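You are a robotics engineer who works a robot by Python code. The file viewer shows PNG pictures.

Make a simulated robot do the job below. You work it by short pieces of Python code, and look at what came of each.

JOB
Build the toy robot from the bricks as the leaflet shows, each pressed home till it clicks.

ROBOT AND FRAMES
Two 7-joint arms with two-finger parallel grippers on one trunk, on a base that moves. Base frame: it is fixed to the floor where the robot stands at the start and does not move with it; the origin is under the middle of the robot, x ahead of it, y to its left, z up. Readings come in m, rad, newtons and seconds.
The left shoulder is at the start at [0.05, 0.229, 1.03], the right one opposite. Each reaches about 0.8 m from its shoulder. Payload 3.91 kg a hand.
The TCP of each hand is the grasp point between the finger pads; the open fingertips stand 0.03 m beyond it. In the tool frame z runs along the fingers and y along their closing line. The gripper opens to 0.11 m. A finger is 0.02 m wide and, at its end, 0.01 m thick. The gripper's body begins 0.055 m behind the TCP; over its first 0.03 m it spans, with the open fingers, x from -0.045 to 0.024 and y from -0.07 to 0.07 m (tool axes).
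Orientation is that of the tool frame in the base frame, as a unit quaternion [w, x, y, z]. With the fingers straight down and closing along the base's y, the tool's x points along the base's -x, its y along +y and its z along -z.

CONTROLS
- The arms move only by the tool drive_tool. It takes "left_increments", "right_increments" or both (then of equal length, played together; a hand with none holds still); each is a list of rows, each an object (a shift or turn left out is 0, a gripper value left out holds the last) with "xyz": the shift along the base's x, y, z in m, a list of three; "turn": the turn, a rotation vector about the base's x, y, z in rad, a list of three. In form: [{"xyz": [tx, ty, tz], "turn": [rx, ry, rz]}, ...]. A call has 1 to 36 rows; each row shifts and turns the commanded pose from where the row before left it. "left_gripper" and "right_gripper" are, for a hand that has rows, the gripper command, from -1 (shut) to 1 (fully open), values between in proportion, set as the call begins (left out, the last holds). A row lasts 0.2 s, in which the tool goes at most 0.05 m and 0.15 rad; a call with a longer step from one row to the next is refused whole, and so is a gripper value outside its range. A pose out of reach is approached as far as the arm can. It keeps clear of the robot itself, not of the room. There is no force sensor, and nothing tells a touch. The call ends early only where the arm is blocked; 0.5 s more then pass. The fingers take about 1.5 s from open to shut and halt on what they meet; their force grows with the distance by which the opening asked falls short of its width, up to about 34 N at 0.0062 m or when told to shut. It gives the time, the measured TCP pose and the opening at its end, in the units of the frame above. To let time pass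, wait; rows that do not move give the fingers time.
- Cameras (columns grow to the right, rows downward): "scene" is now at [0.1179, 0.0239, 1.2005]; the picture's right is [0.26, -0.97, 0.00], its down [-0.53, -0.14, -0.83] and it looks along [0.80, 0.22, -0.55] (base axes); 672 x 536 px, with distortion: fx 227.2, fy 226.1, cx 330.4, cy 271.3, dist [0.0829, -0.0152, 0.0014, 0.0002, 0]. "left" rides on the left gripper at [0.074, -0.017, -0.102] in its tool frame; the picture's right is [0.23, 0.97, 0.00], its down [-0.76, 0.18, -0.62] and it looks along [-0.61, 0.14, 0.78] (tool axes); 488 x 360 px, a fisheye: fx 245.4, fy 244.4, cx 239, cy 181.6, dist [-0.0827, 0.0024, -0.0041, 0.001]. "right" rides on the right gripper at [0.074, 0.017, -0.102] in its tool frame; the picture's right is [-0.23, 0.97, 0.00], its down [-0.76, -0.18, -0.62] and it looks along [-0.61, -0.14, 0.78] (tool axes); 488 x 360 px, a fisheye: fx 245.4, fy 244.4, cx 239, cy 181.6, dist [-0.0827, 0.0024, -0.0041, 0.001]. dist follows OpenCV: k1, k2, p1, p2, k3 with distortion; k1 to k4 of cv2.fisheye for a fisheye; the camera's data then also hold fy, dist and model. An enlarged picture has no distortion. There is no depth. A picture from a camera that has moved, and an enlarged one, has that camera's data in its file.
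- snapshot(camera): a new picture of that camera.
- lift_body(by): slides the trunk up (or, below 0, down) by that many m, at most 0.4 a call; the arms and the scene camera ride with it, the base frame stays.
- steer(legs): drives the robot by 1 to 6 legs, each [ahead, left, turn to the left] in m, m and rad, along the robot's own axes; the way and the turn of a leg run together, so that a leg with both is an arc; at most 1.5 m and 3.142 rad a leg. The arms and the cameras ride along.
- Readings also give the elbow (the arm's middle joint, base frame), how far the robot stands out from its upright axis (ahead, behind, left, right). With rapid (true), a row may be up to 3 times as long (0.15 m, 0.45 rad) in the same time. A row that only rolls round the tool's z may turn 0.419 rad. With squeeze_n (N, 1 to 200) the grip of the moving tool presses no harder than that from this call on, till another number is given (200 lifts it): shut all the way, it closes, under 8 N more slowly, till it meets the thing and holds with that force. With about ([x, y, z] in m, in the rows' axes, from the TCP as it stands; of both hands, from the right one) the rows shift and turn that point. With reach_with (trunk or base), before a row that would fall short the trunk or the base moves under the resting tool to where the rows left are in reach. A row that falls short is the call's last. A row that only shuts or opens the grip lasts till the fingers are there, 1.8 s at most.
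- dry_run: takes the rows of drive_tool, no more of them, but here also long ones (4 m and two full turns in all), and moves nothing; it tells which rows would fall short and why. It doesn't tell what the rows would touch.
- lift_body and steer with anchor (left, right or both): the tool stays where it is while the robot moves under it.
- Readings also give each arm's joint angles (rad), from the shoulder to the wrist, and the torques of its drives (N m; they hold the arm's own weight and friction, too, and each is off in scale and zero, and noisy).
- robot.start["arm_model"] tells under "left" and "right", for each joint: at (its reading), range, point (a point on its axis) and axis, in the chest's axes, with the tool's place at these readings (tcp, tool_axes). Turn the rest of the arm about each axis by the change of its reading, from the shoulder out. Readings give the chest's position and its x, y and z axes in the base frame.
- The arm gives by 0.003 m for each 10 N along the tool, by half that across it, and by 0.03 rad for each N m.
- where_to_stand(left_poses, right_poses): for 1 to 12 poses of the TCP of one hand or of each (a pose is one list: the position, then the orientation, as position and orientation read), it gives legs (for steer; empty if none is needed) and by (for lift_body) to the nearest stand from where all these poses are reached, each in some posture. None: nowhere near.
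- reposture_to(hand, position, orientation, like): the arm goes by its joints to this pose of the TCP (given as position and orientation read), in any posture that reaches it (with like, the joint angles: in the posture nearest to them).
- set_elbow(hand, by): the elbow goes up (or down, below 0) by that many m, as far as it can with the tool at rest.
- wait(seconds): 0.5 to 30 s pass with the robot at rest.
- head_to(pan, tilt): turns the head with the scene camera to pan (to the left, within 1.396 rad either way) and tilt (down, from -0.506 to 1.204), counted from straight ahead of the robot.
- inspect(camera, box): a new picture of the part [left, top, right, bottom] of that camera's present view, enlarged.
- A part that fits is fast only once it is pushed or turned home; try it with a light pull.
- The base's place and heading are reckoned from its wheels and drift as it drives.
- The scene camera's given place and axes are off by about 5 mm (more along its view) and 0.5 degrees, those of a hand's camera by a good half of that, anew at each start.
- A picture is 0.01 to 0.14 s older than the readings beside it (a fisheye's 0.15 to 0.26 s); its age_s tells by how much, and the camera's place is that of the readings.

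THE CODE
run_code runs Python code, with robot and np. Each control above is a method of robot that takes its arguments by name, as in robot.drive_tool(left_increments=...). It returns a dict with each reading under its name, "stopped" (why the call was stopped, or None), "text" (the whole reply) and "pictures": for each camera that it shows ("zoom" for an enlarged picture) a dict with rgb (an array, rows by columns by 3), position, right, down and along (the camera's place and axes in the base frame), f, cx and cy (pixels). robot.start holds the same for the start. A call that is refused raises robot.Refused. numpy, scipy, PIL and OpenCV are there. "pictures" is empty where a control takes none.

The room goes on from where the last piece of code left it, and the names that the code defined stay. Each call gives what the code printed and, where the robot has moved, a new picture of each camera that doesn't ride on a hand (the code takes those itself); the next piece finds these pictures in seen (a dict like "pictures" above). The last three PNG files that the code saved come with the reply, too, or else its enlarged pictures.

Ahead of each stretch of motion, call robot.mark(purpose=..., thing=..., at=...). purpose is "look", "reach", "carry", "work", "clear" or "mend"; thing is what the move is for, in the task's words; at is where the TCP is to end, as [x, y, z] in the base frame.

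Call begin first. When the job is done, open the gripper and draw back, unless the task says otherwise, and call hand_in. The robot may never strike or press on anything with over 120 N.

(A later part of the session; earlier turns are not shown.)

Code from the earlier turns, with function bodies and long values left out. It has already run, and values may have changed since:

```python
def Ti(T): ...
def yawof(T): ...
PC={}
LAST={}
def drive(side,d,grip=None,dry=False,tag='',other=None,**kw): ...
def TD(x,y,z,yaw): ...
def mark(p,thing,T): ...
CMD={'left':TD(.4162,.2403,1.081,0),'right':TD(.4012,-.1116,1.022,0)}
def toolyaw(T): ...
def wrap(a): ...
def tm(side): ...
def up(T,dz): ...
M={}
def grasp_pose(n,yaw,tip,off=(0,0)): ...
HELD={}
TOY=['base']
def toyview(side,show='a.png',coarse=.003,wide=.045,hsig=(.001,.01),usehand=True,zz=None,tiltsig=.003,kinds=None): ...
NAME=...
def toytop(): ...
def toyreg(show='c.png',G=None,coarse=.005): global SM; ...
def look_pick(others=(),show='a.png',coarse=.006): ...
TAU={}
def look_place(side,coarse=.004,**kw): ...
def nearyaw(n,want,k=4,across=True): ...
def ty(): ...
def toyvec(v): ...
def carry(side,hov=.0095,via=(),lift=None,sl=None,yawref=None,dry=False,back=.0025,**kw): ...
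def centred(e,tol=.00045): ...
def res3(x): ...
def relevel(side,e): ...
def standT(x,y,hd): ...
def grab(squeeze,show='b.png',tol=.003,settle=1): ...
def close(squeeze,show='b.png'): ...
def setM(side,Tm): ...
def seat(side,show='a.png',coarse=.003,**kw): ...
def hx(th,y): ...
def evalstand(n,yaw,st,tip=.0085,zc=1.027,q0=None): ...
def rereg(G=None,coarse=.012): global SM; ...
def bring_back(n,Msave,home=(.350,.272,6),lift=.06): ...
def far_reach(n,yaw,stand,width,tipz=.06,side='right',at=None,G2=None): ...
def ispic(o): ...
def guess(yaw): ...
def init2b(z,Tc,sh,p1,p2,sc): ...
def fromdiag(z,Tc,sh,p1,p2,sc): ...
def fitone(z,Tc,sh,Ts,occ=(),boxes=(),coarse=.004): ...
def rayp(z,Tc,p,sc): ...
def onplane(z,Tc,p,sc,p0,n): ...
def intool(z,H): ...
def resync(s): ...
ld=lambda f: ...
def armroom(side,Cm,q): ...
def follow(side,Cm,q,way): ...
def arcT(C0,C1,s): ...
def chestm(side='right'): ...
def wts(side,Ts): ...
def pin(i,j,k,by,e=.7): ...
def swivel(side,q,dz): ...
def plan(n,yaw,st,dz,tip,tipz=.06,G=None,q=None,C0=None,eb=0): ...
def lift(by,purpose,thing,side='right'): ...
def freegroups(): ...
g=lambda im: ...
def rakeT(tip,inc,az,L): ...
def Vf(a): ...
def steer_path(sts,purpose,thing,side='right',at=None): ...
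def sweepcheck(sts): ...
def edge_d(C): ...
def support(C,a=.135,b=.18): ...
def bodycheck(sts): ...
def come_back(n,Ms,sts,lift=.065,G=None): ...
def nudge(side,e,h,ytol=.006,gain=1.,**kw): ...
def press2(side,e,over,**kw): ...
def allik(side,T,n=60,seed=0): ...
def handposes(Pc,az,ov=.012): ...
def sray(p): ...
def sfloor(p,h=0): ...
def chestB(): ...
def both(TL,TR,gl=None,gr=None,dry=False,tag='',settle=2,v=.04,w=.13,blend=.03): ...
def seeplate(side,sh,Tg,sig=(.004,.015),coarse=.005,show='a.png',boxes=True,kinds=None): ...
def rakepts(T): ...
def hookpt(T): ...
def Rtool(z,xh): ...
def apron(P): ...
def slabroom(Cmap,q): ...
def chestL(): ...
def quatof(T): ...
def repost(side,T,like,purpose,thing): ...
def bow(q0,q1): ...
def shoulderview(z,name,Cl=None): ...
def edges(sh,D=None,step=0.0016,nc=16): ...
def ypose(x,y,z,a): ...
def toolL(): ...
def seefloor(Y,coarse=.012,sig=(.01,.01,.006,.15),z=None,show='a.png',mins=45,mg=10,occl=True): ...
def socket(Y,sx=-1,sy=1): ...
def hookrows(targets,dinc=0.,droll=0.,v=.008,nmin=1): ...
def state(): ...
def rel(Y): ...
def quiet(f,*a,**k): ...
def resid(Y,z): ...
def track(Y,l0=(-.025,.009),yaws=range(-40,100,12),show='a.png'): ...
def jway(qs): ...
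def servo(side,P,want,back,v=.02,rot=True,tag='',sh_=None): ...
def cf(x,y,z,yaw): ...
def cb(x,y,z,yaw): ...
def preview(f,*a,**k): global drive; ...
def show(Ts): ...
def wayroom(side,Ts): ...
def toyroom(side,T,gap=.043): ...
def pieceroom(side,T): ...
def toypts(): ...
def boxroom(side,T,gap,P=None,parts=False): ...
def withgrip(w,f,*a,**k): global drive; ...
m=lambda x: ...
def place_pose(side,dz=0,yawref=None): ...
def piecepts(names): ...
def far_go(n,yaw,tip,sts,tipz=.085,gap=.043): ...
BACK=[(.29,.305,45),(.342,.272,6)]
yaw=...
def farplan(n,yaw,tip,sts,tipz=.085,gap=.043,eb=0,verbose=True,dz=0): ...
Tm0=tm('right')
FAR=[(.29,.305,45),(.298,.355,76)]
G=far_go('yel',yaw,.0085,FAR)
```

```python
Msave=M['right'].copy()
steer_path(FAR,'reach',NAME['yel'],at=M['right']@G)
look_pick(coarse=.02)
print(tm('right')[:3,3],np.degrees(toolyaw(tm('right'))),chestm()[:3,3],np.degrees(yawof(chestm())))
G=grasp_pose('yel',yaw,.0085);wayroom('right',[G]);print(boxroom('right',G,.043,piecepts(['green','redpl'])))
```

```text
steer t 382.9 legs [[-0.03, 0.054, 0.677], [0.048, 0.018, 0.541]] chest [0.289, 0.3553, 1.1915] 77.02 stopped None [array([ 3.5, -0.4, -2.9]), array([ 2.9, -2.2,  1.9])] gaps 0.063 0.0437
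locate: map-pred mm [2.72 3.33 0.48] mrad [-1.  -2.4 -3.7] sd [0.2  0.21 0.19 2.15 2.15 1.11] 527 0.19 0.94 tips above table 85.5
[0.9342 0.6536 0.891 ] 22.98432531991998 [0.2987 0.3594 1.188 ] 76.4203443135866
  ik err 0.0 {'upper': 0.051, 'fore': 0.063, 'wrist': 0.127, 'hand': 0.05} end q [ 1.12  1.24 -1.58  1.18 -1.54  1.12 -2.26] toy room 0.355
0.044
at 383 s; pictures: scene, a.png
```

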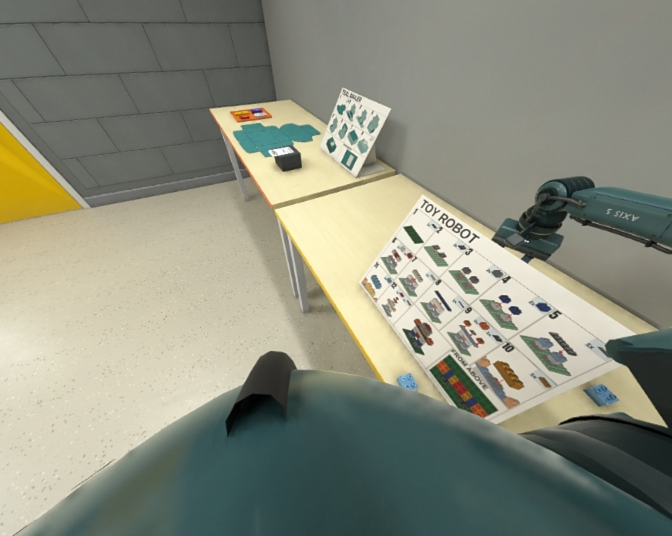

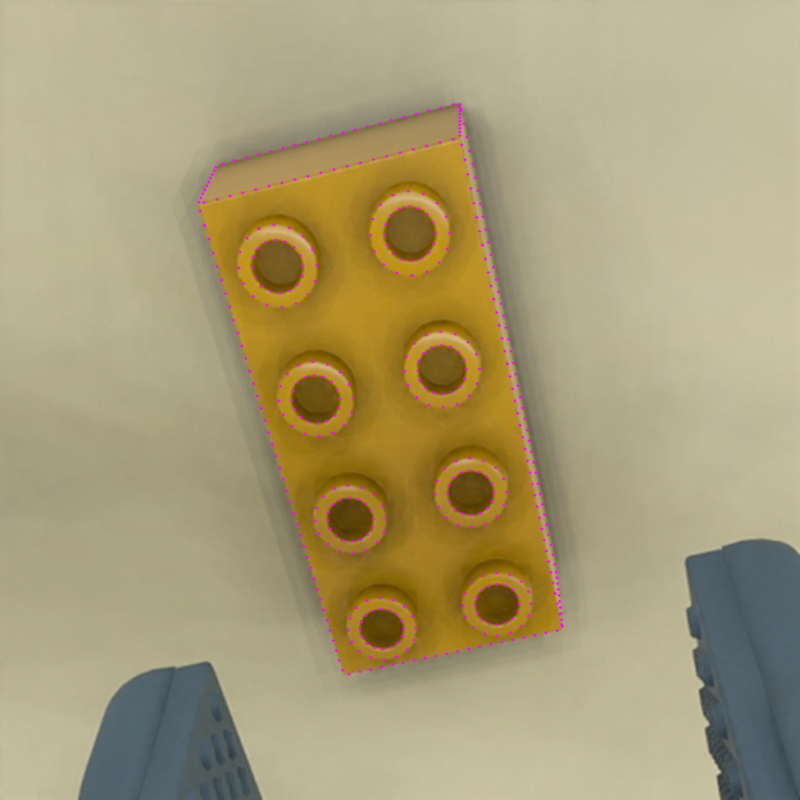

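```python
grab(30)
if .029<LAST['right_finger_gap']<.032:
    vs=come_back('yel',Msave,BACK,G=[['lb1','red24'],list(TOY)])
    print(chestm()[:3,3],np.degrees(yawof(chestm())),tm('right')[:3,3],np.degrees(toolyaw(tm('right'))))
    yr=ty();T=tm('right');P_=place_pose('right',yawref=yr);print(P_[:3,3],np.degrees(toolyaw(P_)))
    via=[TD(.775,-.06,.94,toolyaw(T)-.1),TD(.70,.11,.975,yr+.05)]
    Ts,gp,kw=preview(carry,'right',via=via,yawref=yr,hov=.011,dry=True);wayroom('right',Ts);P=toypts()
    print([round(float(pieceroom('right',T)),3) for T in Ts]);print([boxroom('right',T,.031,P) for T in Ts]);show(Ts)
```

```text
down t 384.8 cmd [0.9221 0.6475 0.8158] meas-cmd mm [ 2.2 -1.1  3.3] mrad [-2.7 -6.7  6.2] gap 0.0437
locate: map-pred mm [-1.87  1.71  1.73] mrad [-2.7 -1.6  6.6] sd [0.06 0.05 0.12 2.12 1.79 1.06] 511 0.24 0.94 tips above table 10.2
  off in tool axes [ 1.   2.3 -1.7]
Traceback (most recent call last):
  File "code211", line 2, in <module>
    grab(30)
    ~~~~^^^^
RuntimeError: grasp pose off
at 385 s; pictures: scene, 1146_zoom.png
```

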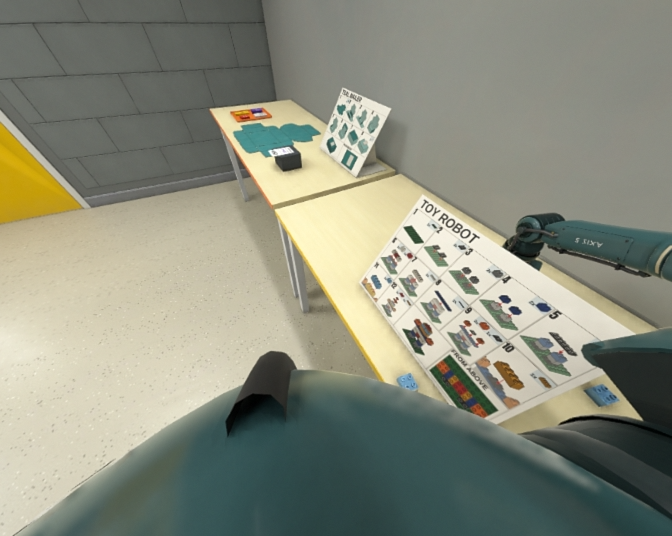

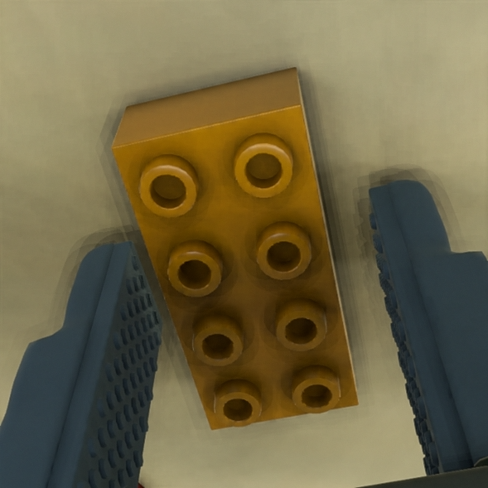

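```python
close(30)
if .029<LAST['right_finger_gap']<.032:
    vs=come_back('yel',Msave,BACK,G=[['lb1','red24'],list(TOY)])
    print(chestm()[:3,3],np.degrees(yawof(chestm())),tm('right')[:3,3],np.degrees(toolyaw(tm('right'))))
    yr=ty();T=tm('right');P_=place_pose('right',yawref=yr);print(P_[:3,3],np.degrees(toolyaw(P_)))
    via=[TD(.775,-.06,.94,toolyaw(T)-.1),TD(.70,.11,.975,yr+.05)]
    Ts,gp,kw=preview(carry,'right',via=via,yawref=yr,hov=.011,dry=True);wayroom('right',Ts);P=toypts()
    print([round(float(pieceroom('right',T)),3) for T in Ts]);print([boxroom('right',T,.031,P) for T in Ts]);show(Ts)
```

```text
close t 385.7 cmd [0.9221 0.6475 0.8158] meas-cmd mm [ 2.1 -1.1  3.3] mrad [-5.  -5.1 -8.7] gap 0.0307
inhand: bottom centre in tool mm [-0.88  0.14 39.32] mrad [-8.5  1.9 -0.5] change [-0.19  2.44  0.92  8.51  1.94  7.1 ] sd [0.1  0.07 0.13 3.23 2.13 1.21] 428 0.25 0.9
lift t 387.1 cmd [0.9221 0.6475 0.8808] meas-cmd mm [1.9 0.1 2. ] mrad [-5.  -5.1 -8.7] gap 0.0307
steer t 391.0 legs [[-0.048, -0.019, -0.55], [0.033, -0.053, -0.681]] chest [0.335, 0.2717, 1.1909] 7.32 stopped None [array([ 1.6, -3.9, -1.6]), array([ 0.2, -1.6,  2.2])] gaps 0.063 0.0307
scenereg [-1.58  0.74 -1.66] [-0.9 -3.5  5. ] 4710 0.37 0.87
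  map shift at table [0.5 2.  0. ] 5.0
[0.3419 0.271  1.1874] 7.079446222936701 [ 0.8334 -0.2239  0.8785] -46.285154834209756
[0.6762 0.1955 0.9229] -67.796941465223
  ik err 0.0 {'upper': 0.444, 'fore': 0.202, 'wrist': 0.188, 'hand': 0.121} end q [ 1.3   0.7  -1.53  2.25 -1.82  1.6  -0.29] toy room 0.023
[0.316, 0.283, 0.25, 0.218, 0.185, 0.152, 0.118, 0.086, 0.055, 0.032, 0.033, 0.031, 0.026, 0.021, 0.009, 0.011, 0.008, 0.007, 0.007, 0.007]
[0.238, 0.211, 0.187, 0.167, 0.152, 0.143, 0.137, 0.105, 0.076, 0.051, 0.042, 0.04, 0.037, 0.041, 0.025, 0.02, 0.017, 0.016, 0.016, 0.016]
[ 0.8279 -0.2084  0.8843] -46.8
[ 0.8169 -0.1776  0.8959] -47.9
[ 0.8059 -0.1467  0.9075] -49.0
[ 0.7949 -0.1158  0.9191] -50.1
[ 0.7839 -0.0849  0.9307] -51.1
[ 0.7721 -0.0539  0.9409] -52.6
[ 0.7585 -0.0226  0.9477] -54.8
[0.7447 0.0086 0.9541] -57.2
[0.7309 0.0399 0.9606] -59.6
[0.7171 0.0712 0.967 ] -62.0
[0.7033 0.1025 0.9729] -64.3
[0.6897 0.1344 0.9711] -65.7
[0.6763 0.166  0.966 ] -66.7
[0.6637 0.1973 0.9585] -67.7
[0.6664 0.1996 0.9429] -67.8
[0.67   0.1981 0.938 ] -67.8
[0.672  0.1973 0.9353] -67.8
[0.673  0.1969 0.9339] -67.8
[0.673  0.1969 0.9339] -67.8
[0.673  0.1969 0.9339] -67.8
at 391 s; pictures: scene, b.png
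```

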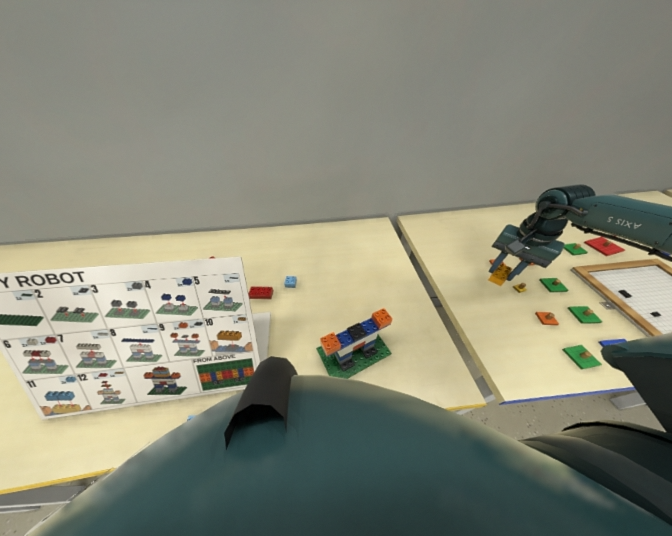

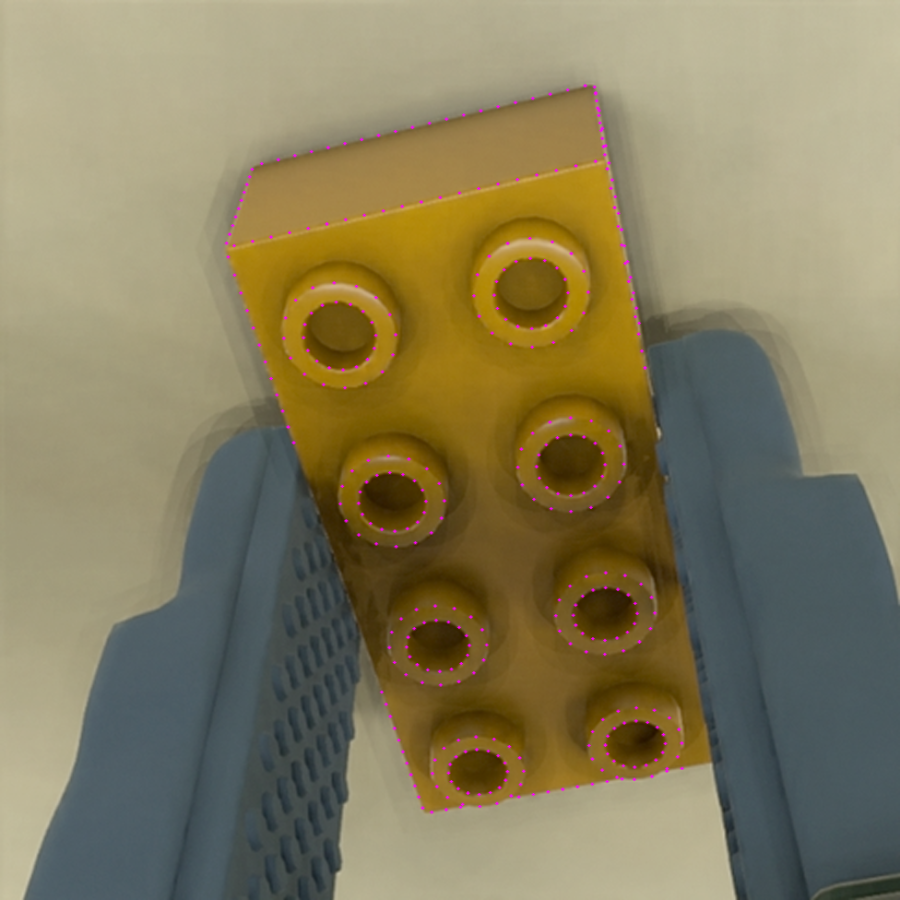

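```python
carry('right',via=via,yawref=yr,hov=.011);e=look_place('right',coarse=.006)
e=nudge('right',e,.0053);print(centred(e,.0006))
```

```text
dry 20 every row is in reach
carry yel t 395.1 cmd [0.6663 0.199  0.9362] meas-cmd mm [ 0.6 -2.6  2.2] mrad [-6.1  1.7 -9.1] gap 0.0307
inhand: bottom centre in tool mm [-0.77  0.08 39.38] mrad [-9.2  3.1  0.4] change [-0.11 -0.06 -0.07  0.72  1.18 -0.91] sd [0.12 0.08 0.15 3.26 2.33 1.31] 431 0.32 0.88
toyview: tool-pred [ 1.09 -1.17 -0.91] [ -8.4  -1.1 -15.5] hand change [-0.08  0.06  0.2  -0.06 -0.02 -0.13] fit 3679 0.38 0.9
  piece-place (toy axes) mm [-0.87 -2.04 10.23] mrad [  7.   -5.2 -16.5] sd [0.05 0.04 0.1  0.34 0.4  0.48 0.1  0.06 0.12 2.61 1.95 1.07]
trim t 395.9 cmd [0.6686 0.1989 0.9313] meas-cmd mm [ 1.1 -2.3  1.7] mrad [-5.   3.3  1.9] gap 0.0307
toyview: tool-pred [0.77 0.17 0.39] [-9.   0.7 -1.9] hand change [ 0.04 -0.02 -0.13  1.06 -0.41  0.64] fit 3118 0.33 0.89
  piece-place (toy axes) mm [0.22 0.69 5.57] mrad [ 6.2 -5.4 -1.3] sd [0.04 0.05 0.11 0.36 0.39 0.52 0.09 0.06 0.12 2.69 1.88 1.06]
  NOT centred [0.17 0.69]
False
at 396 s; pictures: scene, a.png
```

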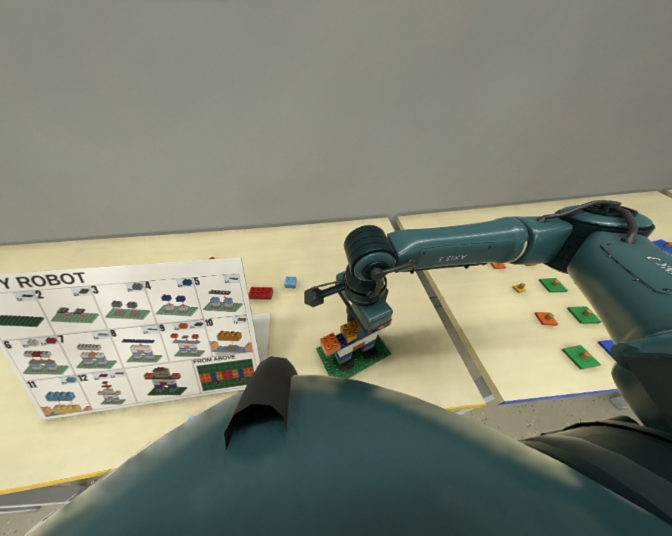

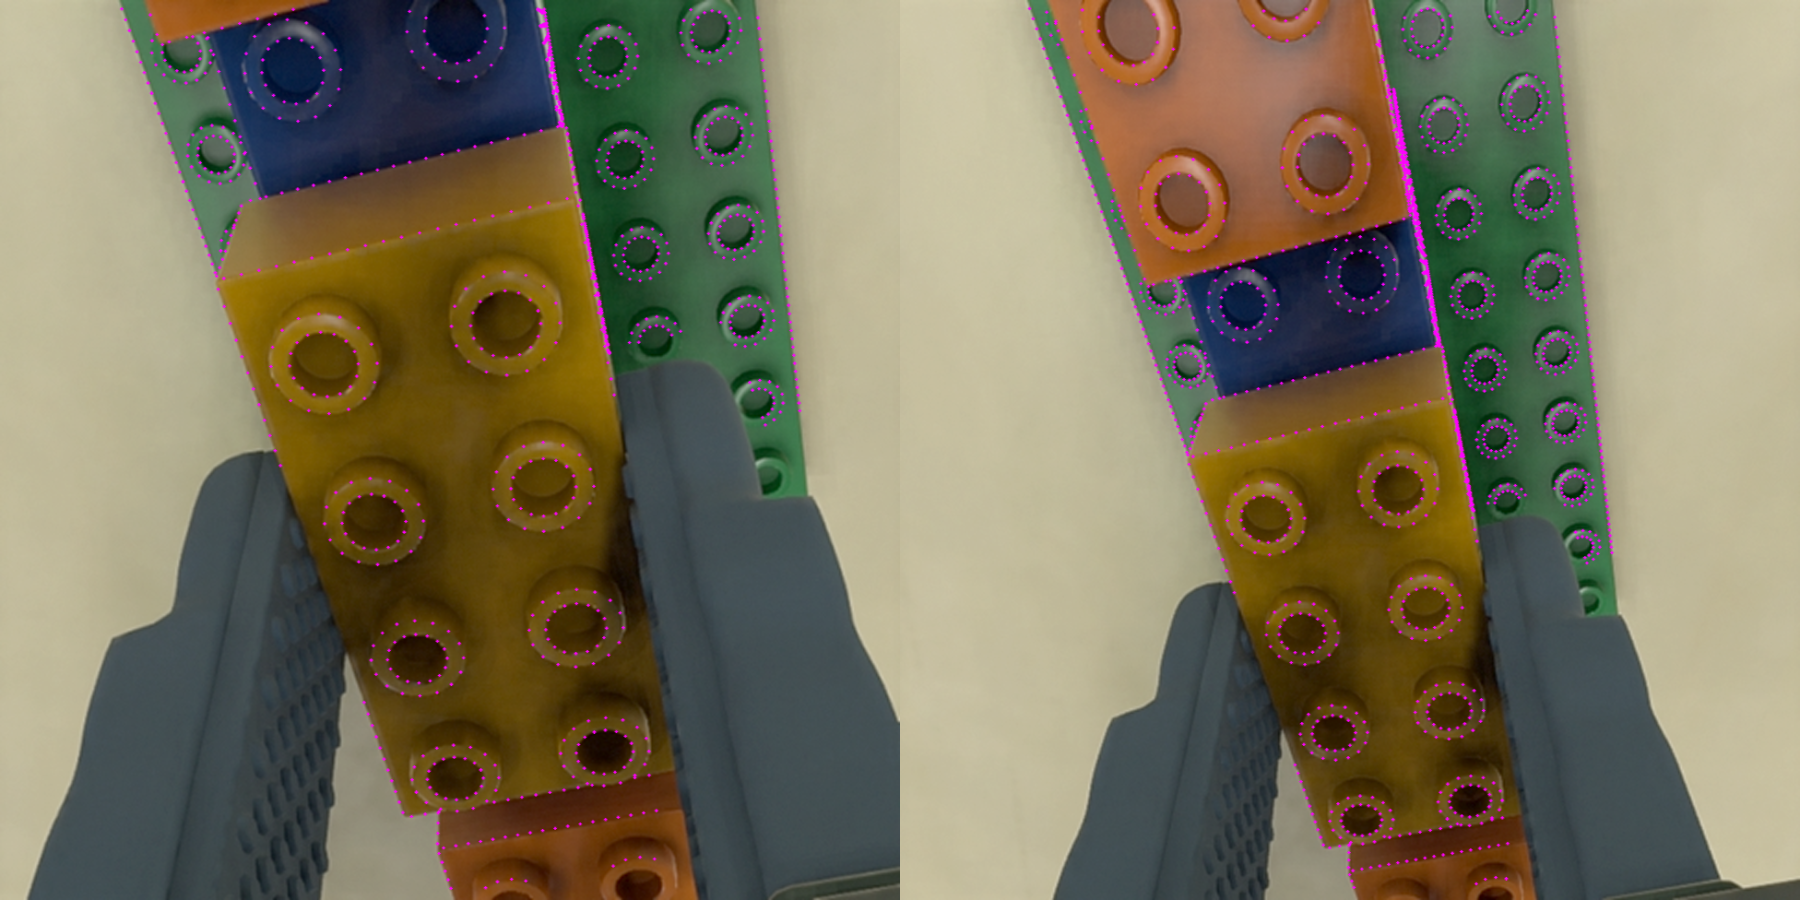

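```python
e=nudge('right',e,.0051)
if centred(e,.0006): e=press2('right',e,.0068)
```

```text
trim t 396.5 cmd [0.6679 0.1988 0.9308] meas-cmd mm [ 0.8 -2.3  1.9] mrad [-8.9  1.1  2.2] gap 0.0307
toyview: tool-pred [-0.9  -0.14  0.57] [-7.8 -2.7 -1.6] hand change [ 0.01 -0.03 -0.01 -1.51 -0.33 -0.14] fit 3532 0.31 0.89
  piece-place (toy axes) mm [-0.14 -0.77  5.66] mrad [ 8.3 -5.9 -3.1] sd [0.04 0.04 0.11 0.34 0.4  0.5  0.09 0.06 0.11 2.57 1.87 1.05]
  NOT centred [-0.19 -0.77]
at 397 s; pictures: scene, a.png
```

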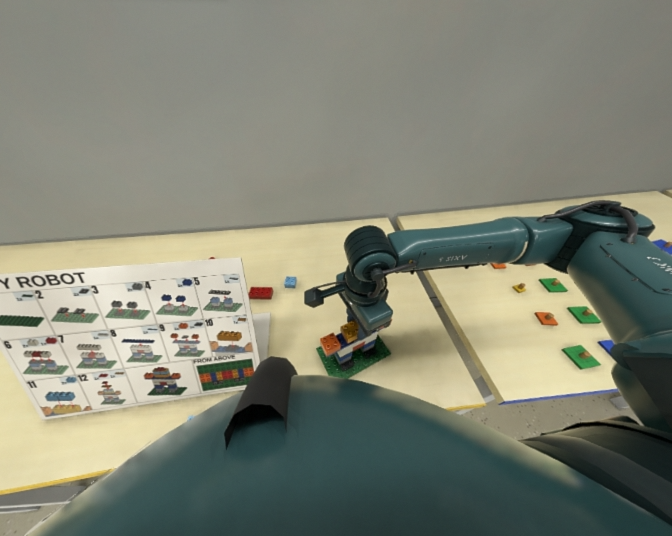

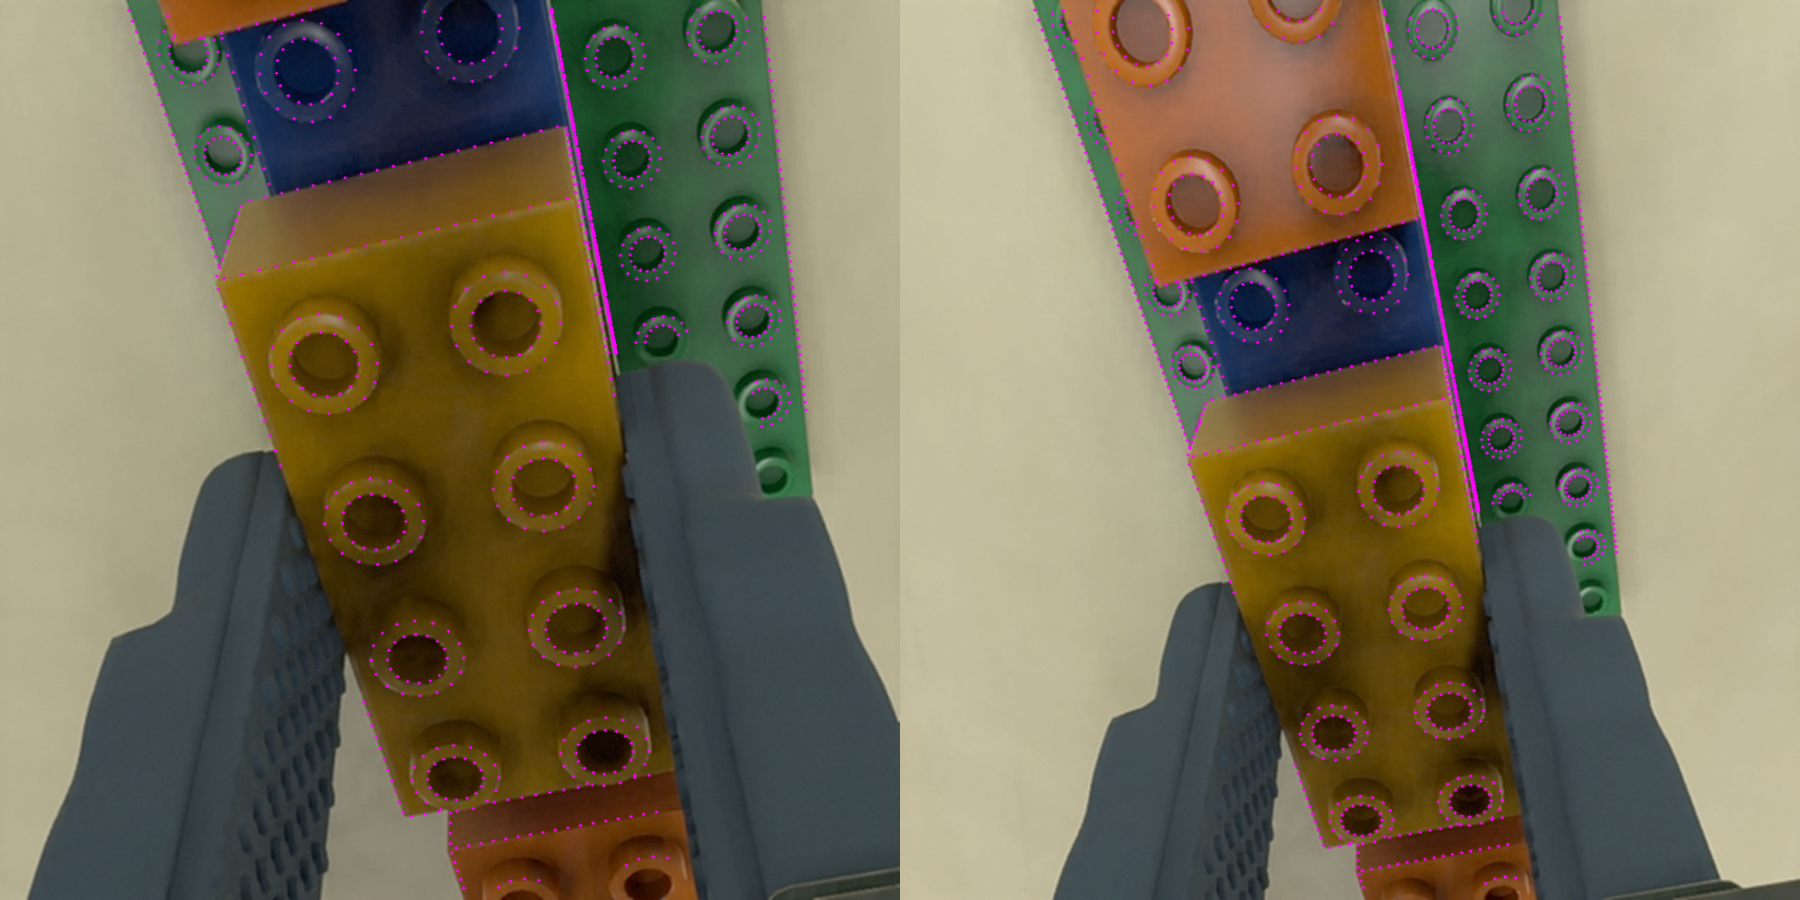

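```python
e=nudge('right',e,.0051,gain=.65)
if centred(e,.0006): e=press2('right',e,.0068)
```

```text
trim t 397.2 cmd [0.6684 0.1989 0.9303] meas-cmd mm [ 1.8 -3.6  0.7] mrad [-7.2  0.   8.2] gap 0.0307
toyview: tool-pred [-0.61  0.   -0.59] [-7.9 -2.   0.7] hand change [-0.02  0.01  0.02  0.18  0.36 -0.11] fit 3507 0.31 0.89
  piece-place (toy axes) mm [-0.27 -0.85  4.52] mrad [ 7.8 -5.4 -2.5] sd [0.04 0.04 0.11 0.34 0.4  0.51 0.09 0.06 0.12 2.58 1.87 1.06]
  NOT centred [-0.32 -0.85]
at 397 s; pictures: scene, a.png
```

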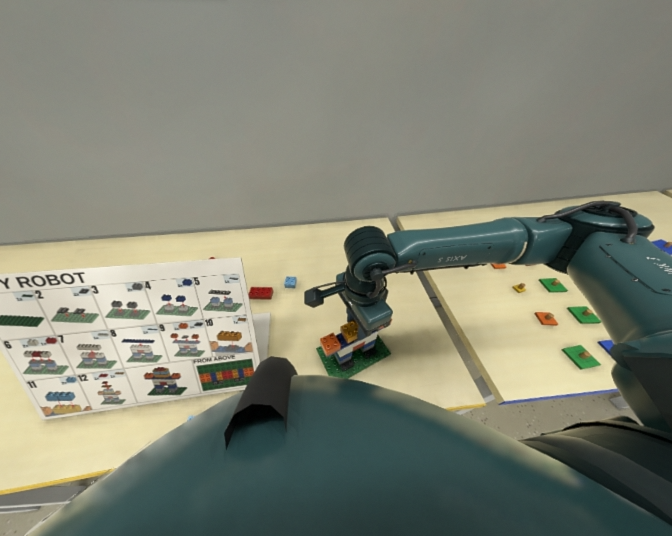

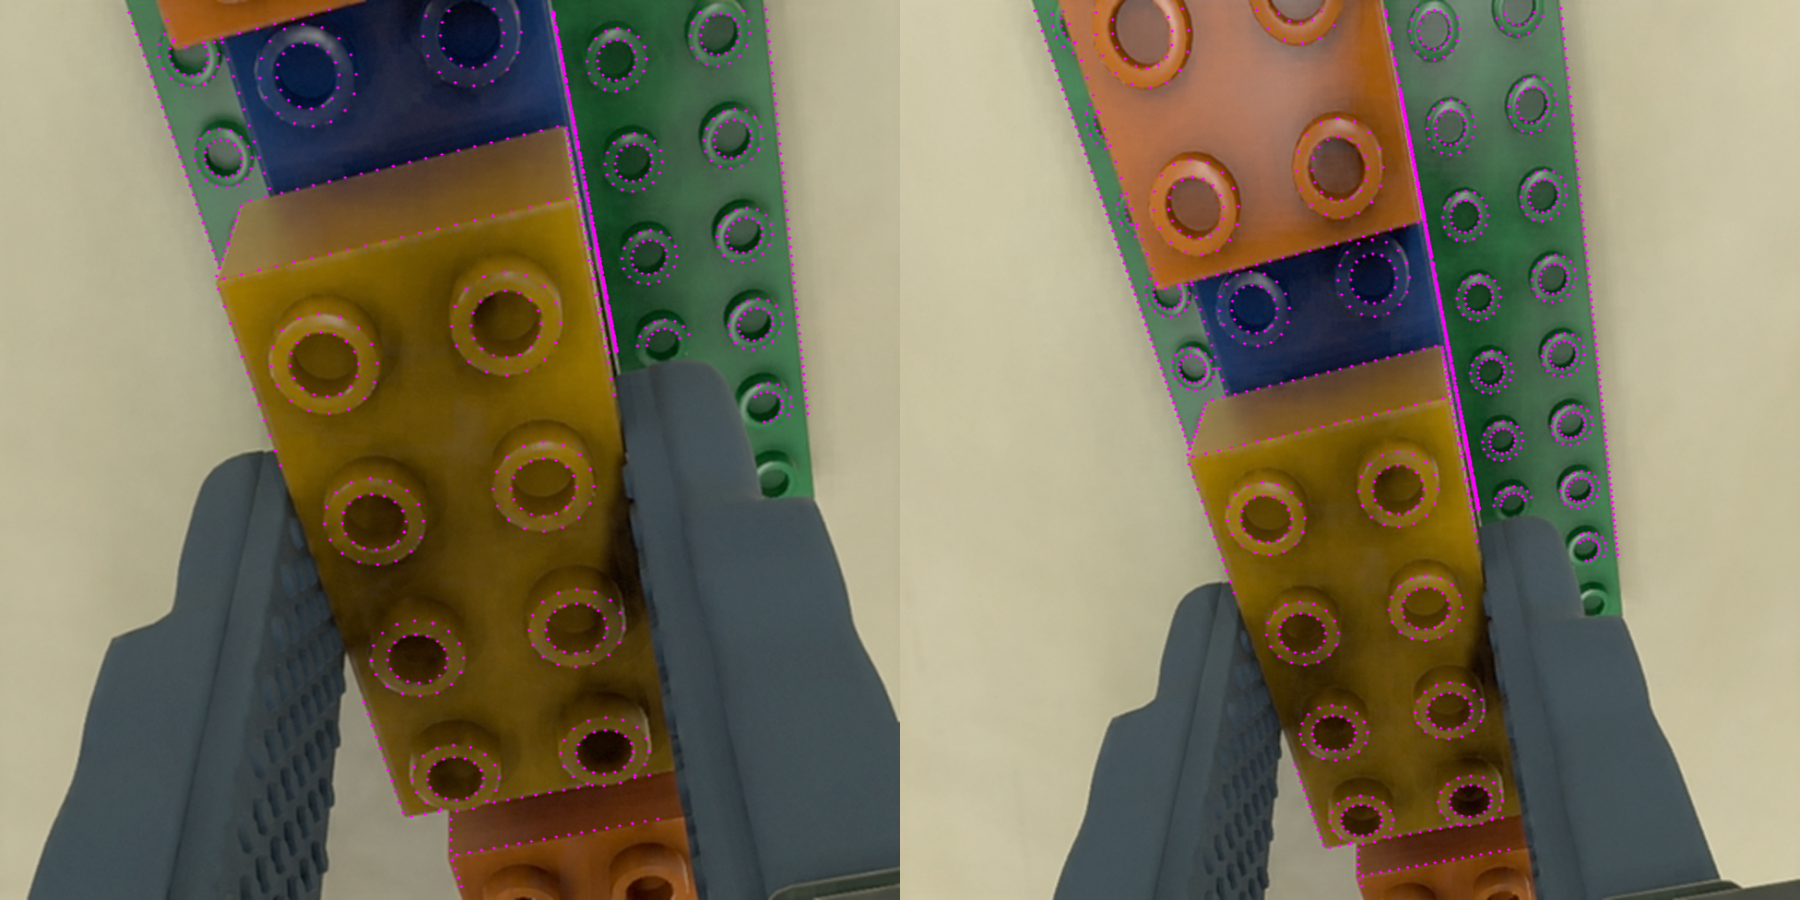

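```python
e=nudge('right',e,.0051,gain=.75)
if centred(e,.0006): e=press2('right',e,.0068)
```

```text
trim t 397.9 cmd [0.6691 0.1989 0.9309] meas-cmd mm [ 1.2 -3.6  0.3] mrad [-7.8  2.8  5.9] gap 0.0307
toyview: tool-pred [ 0.32 -0.11 -0.53] [-8.  -2.6  0.8] hand change [ 0.01  0.03 -0.01  1.65 -0.15  0.3 ] fit 3389 0.32 0.88
  piece-place (toy axes) mm [0.21 0.1  4.56] mrad [ 9.9 -5.8 -1.3] sd [0.04 0.05 0.11 0.41 0.4  0.52 0.09 0.07 0.11 2.8  1.86 1.04]
  centred [0.16 0.1 ]
press t 399.2 cmd [0.669  0.199  0.9195] meas-cmd mm [ 0.3 -2.  12. ] mrad [-10.5   2.2   6.7] gap 0.0307
  force (21.3, array([-3.9, -3.3, 24.1]))
toyview: tool-pred [0.69 1.35 2.72] [-10.3   0.4  -0.5] hand change [-0.05 -0.07  0.25 -7.58  0.67 -0.59] fit 2978 0.32 0.9
  piece-place (toy axes) mm [-0.67  0.91  4.48] mrad [-1.3 -6.2 -1.1] sd [0.04 0.05 0.11 0.36 0.38 0.53 0.09 0.06 0.11 2.54 1.9  1.05]
at 399 s; pictures: scene, a.png
```

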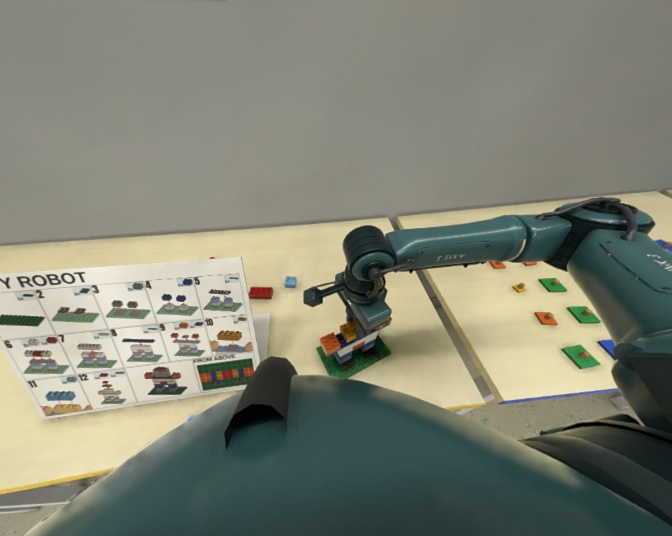

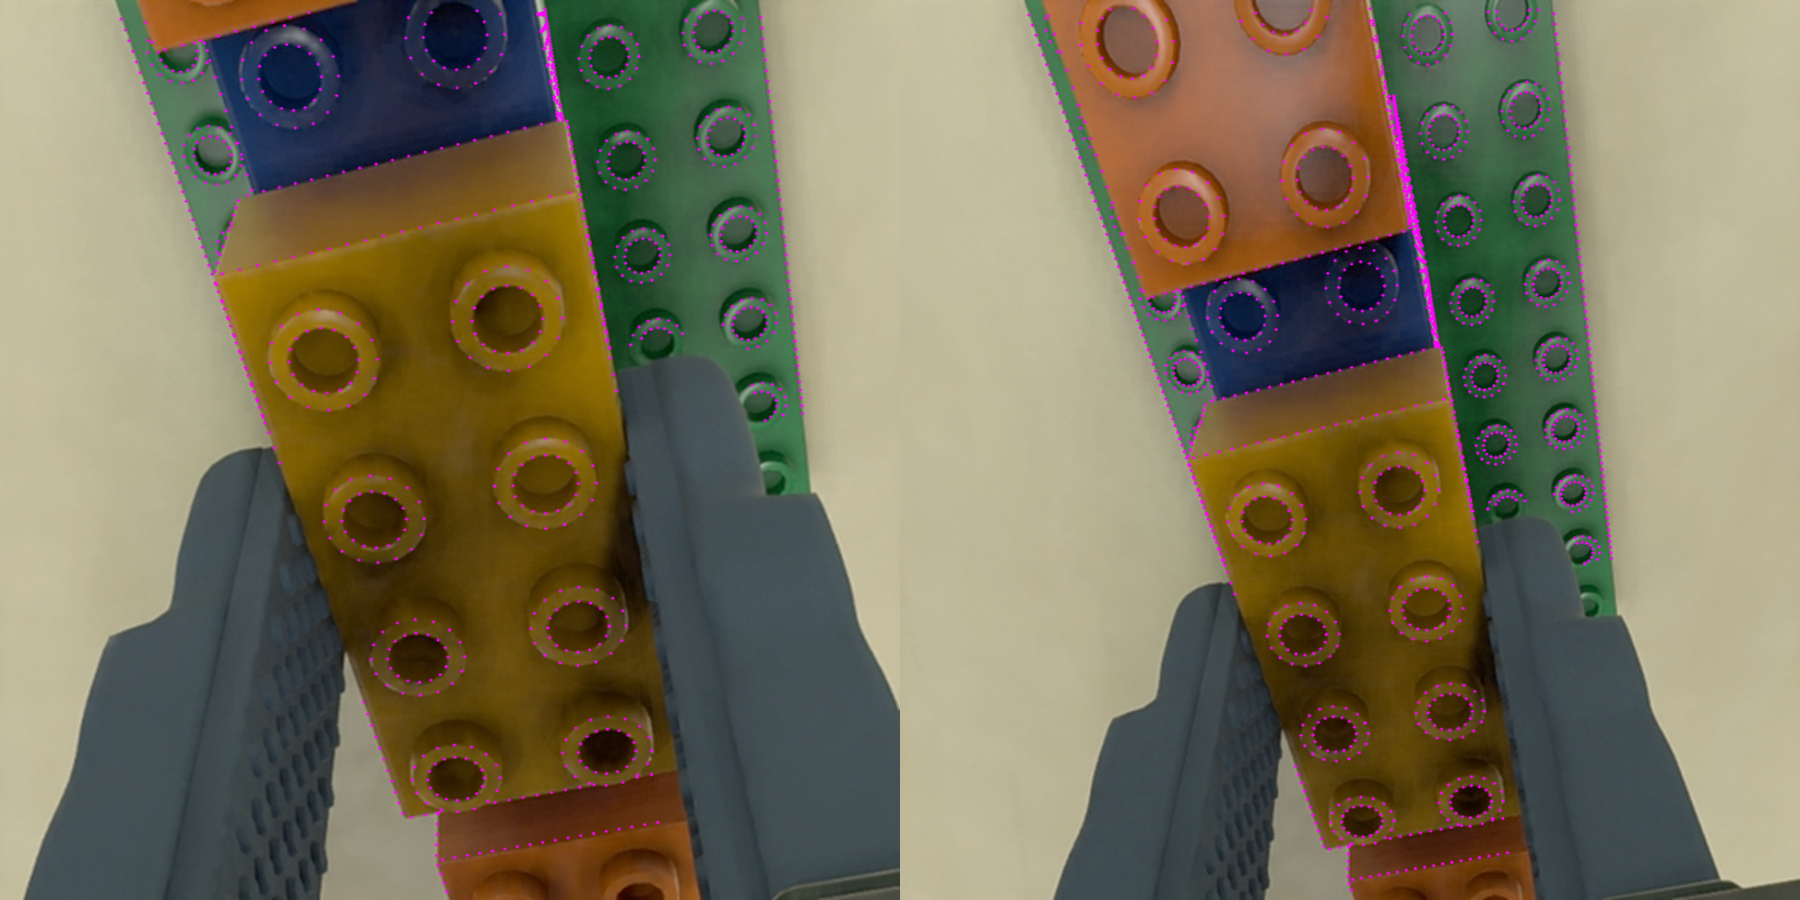

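```python
def retry(side,over,e,dv,h=.0052,clear=.0035):
    """off the stud tops, sideways by dv (toy axes), and down again to h"""
    mark('mend',NAME[HELD[side]['n']],up(CMD[side],over+h))
    v=M[side][:3,:3]@toyvec([dv[0],dv[1],0]);tot=over+h+clear;rows=np.zeros((6,6));rows[0,2]=tot*.6;rows[1,2]=tot*.4;rows[2,:3]=v+[0,0,-clear*.4];rows[3,2]=-clear*.6
    r=drive(side,rows,tag='retry');TAU[side]=np.array(r[side+'_joint torques'])
    Tm,e,zz=toyview(side,coarse=.003);setM(side,Tm);return e
e=retry('right',.0068,e,(.0002,-.001));print(centred(e,.0006))
```

```text
retry t 400.5 cmd [0.6681 0.1984 0.9315] meas-cmd mm [ 1.3 -1.3  0.6] mrad [-10.5   2.2   5.1] gap 0.0307
toyview: tool-pred [1.34 1.22 0.92] [-9.1 -0.1 -0.5] hand change [ 0.01 -0.02 -0.11  0.5   0.25  0.08] fit 3212 0.35 0.89
  piece-place (toy axes) mm [-0.35  0.54  6.26] mrad [ 0.1 -5.  -2.3] sd [0.04 0.05 0.1  0.36 0.38 0.52 0.09 0.06 0.12 2.68 1.89 1.06]
  NOT centred [-0.4   0.54]
False
at 401 s; pictures: scene, a.png
```

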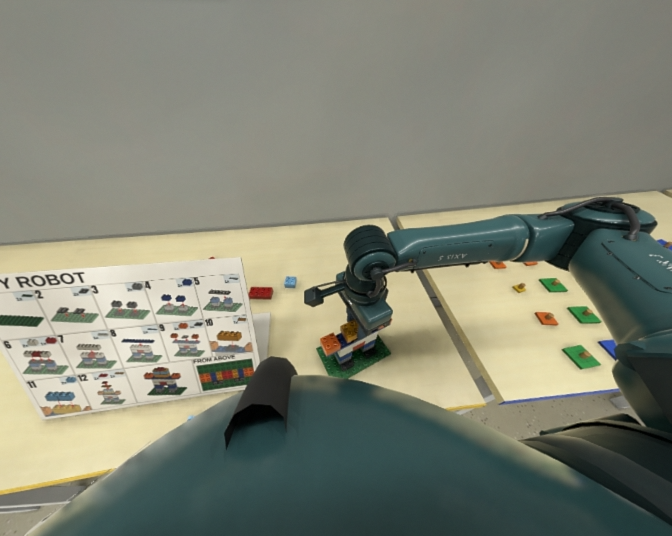

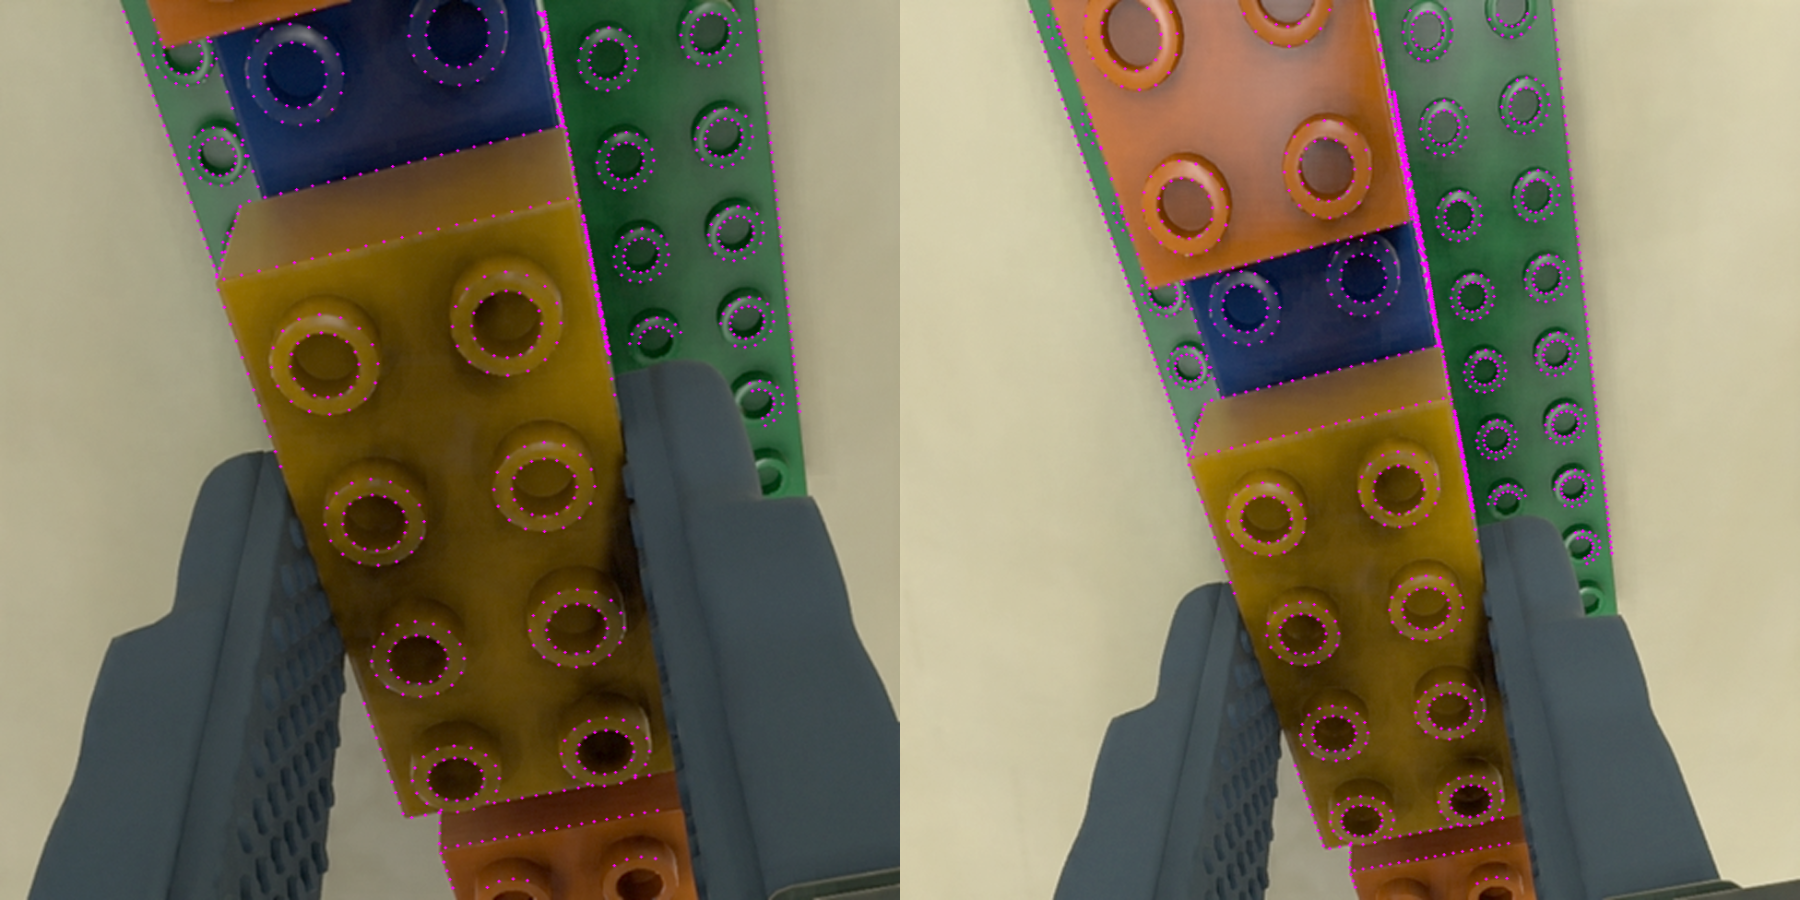

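```python
e=press2('right',e,.0068)
```

```text
press t 401.8 cmd [0.6679 0.1981 0.9184] meas-cmd mm [ 0.9 -1.5  8.9] mrad [-8.3 -1.6  5.5] gap 0.0307
  force (17.9, array([-1.5, -2.3, 19.5]))
toyview: tool-pred [-0.37  0.29 -1.53] [-7.8 -6.1 -1.2] hand change [-0.05  0.07  0.18  0.74  0.12 -0.21] fit 3452 0.3 0.91
  piece-place (toy axes) mm [-0.09 -0.06  0.16] mrad [ 6.9 -5.9 -1.4] sd [0.04 0.04 0.1  0.33 0.38 0.48 0.1  0.06 0.12 2.62 1.95 1.05]
at 402 s; pictures: scene, a.png
```

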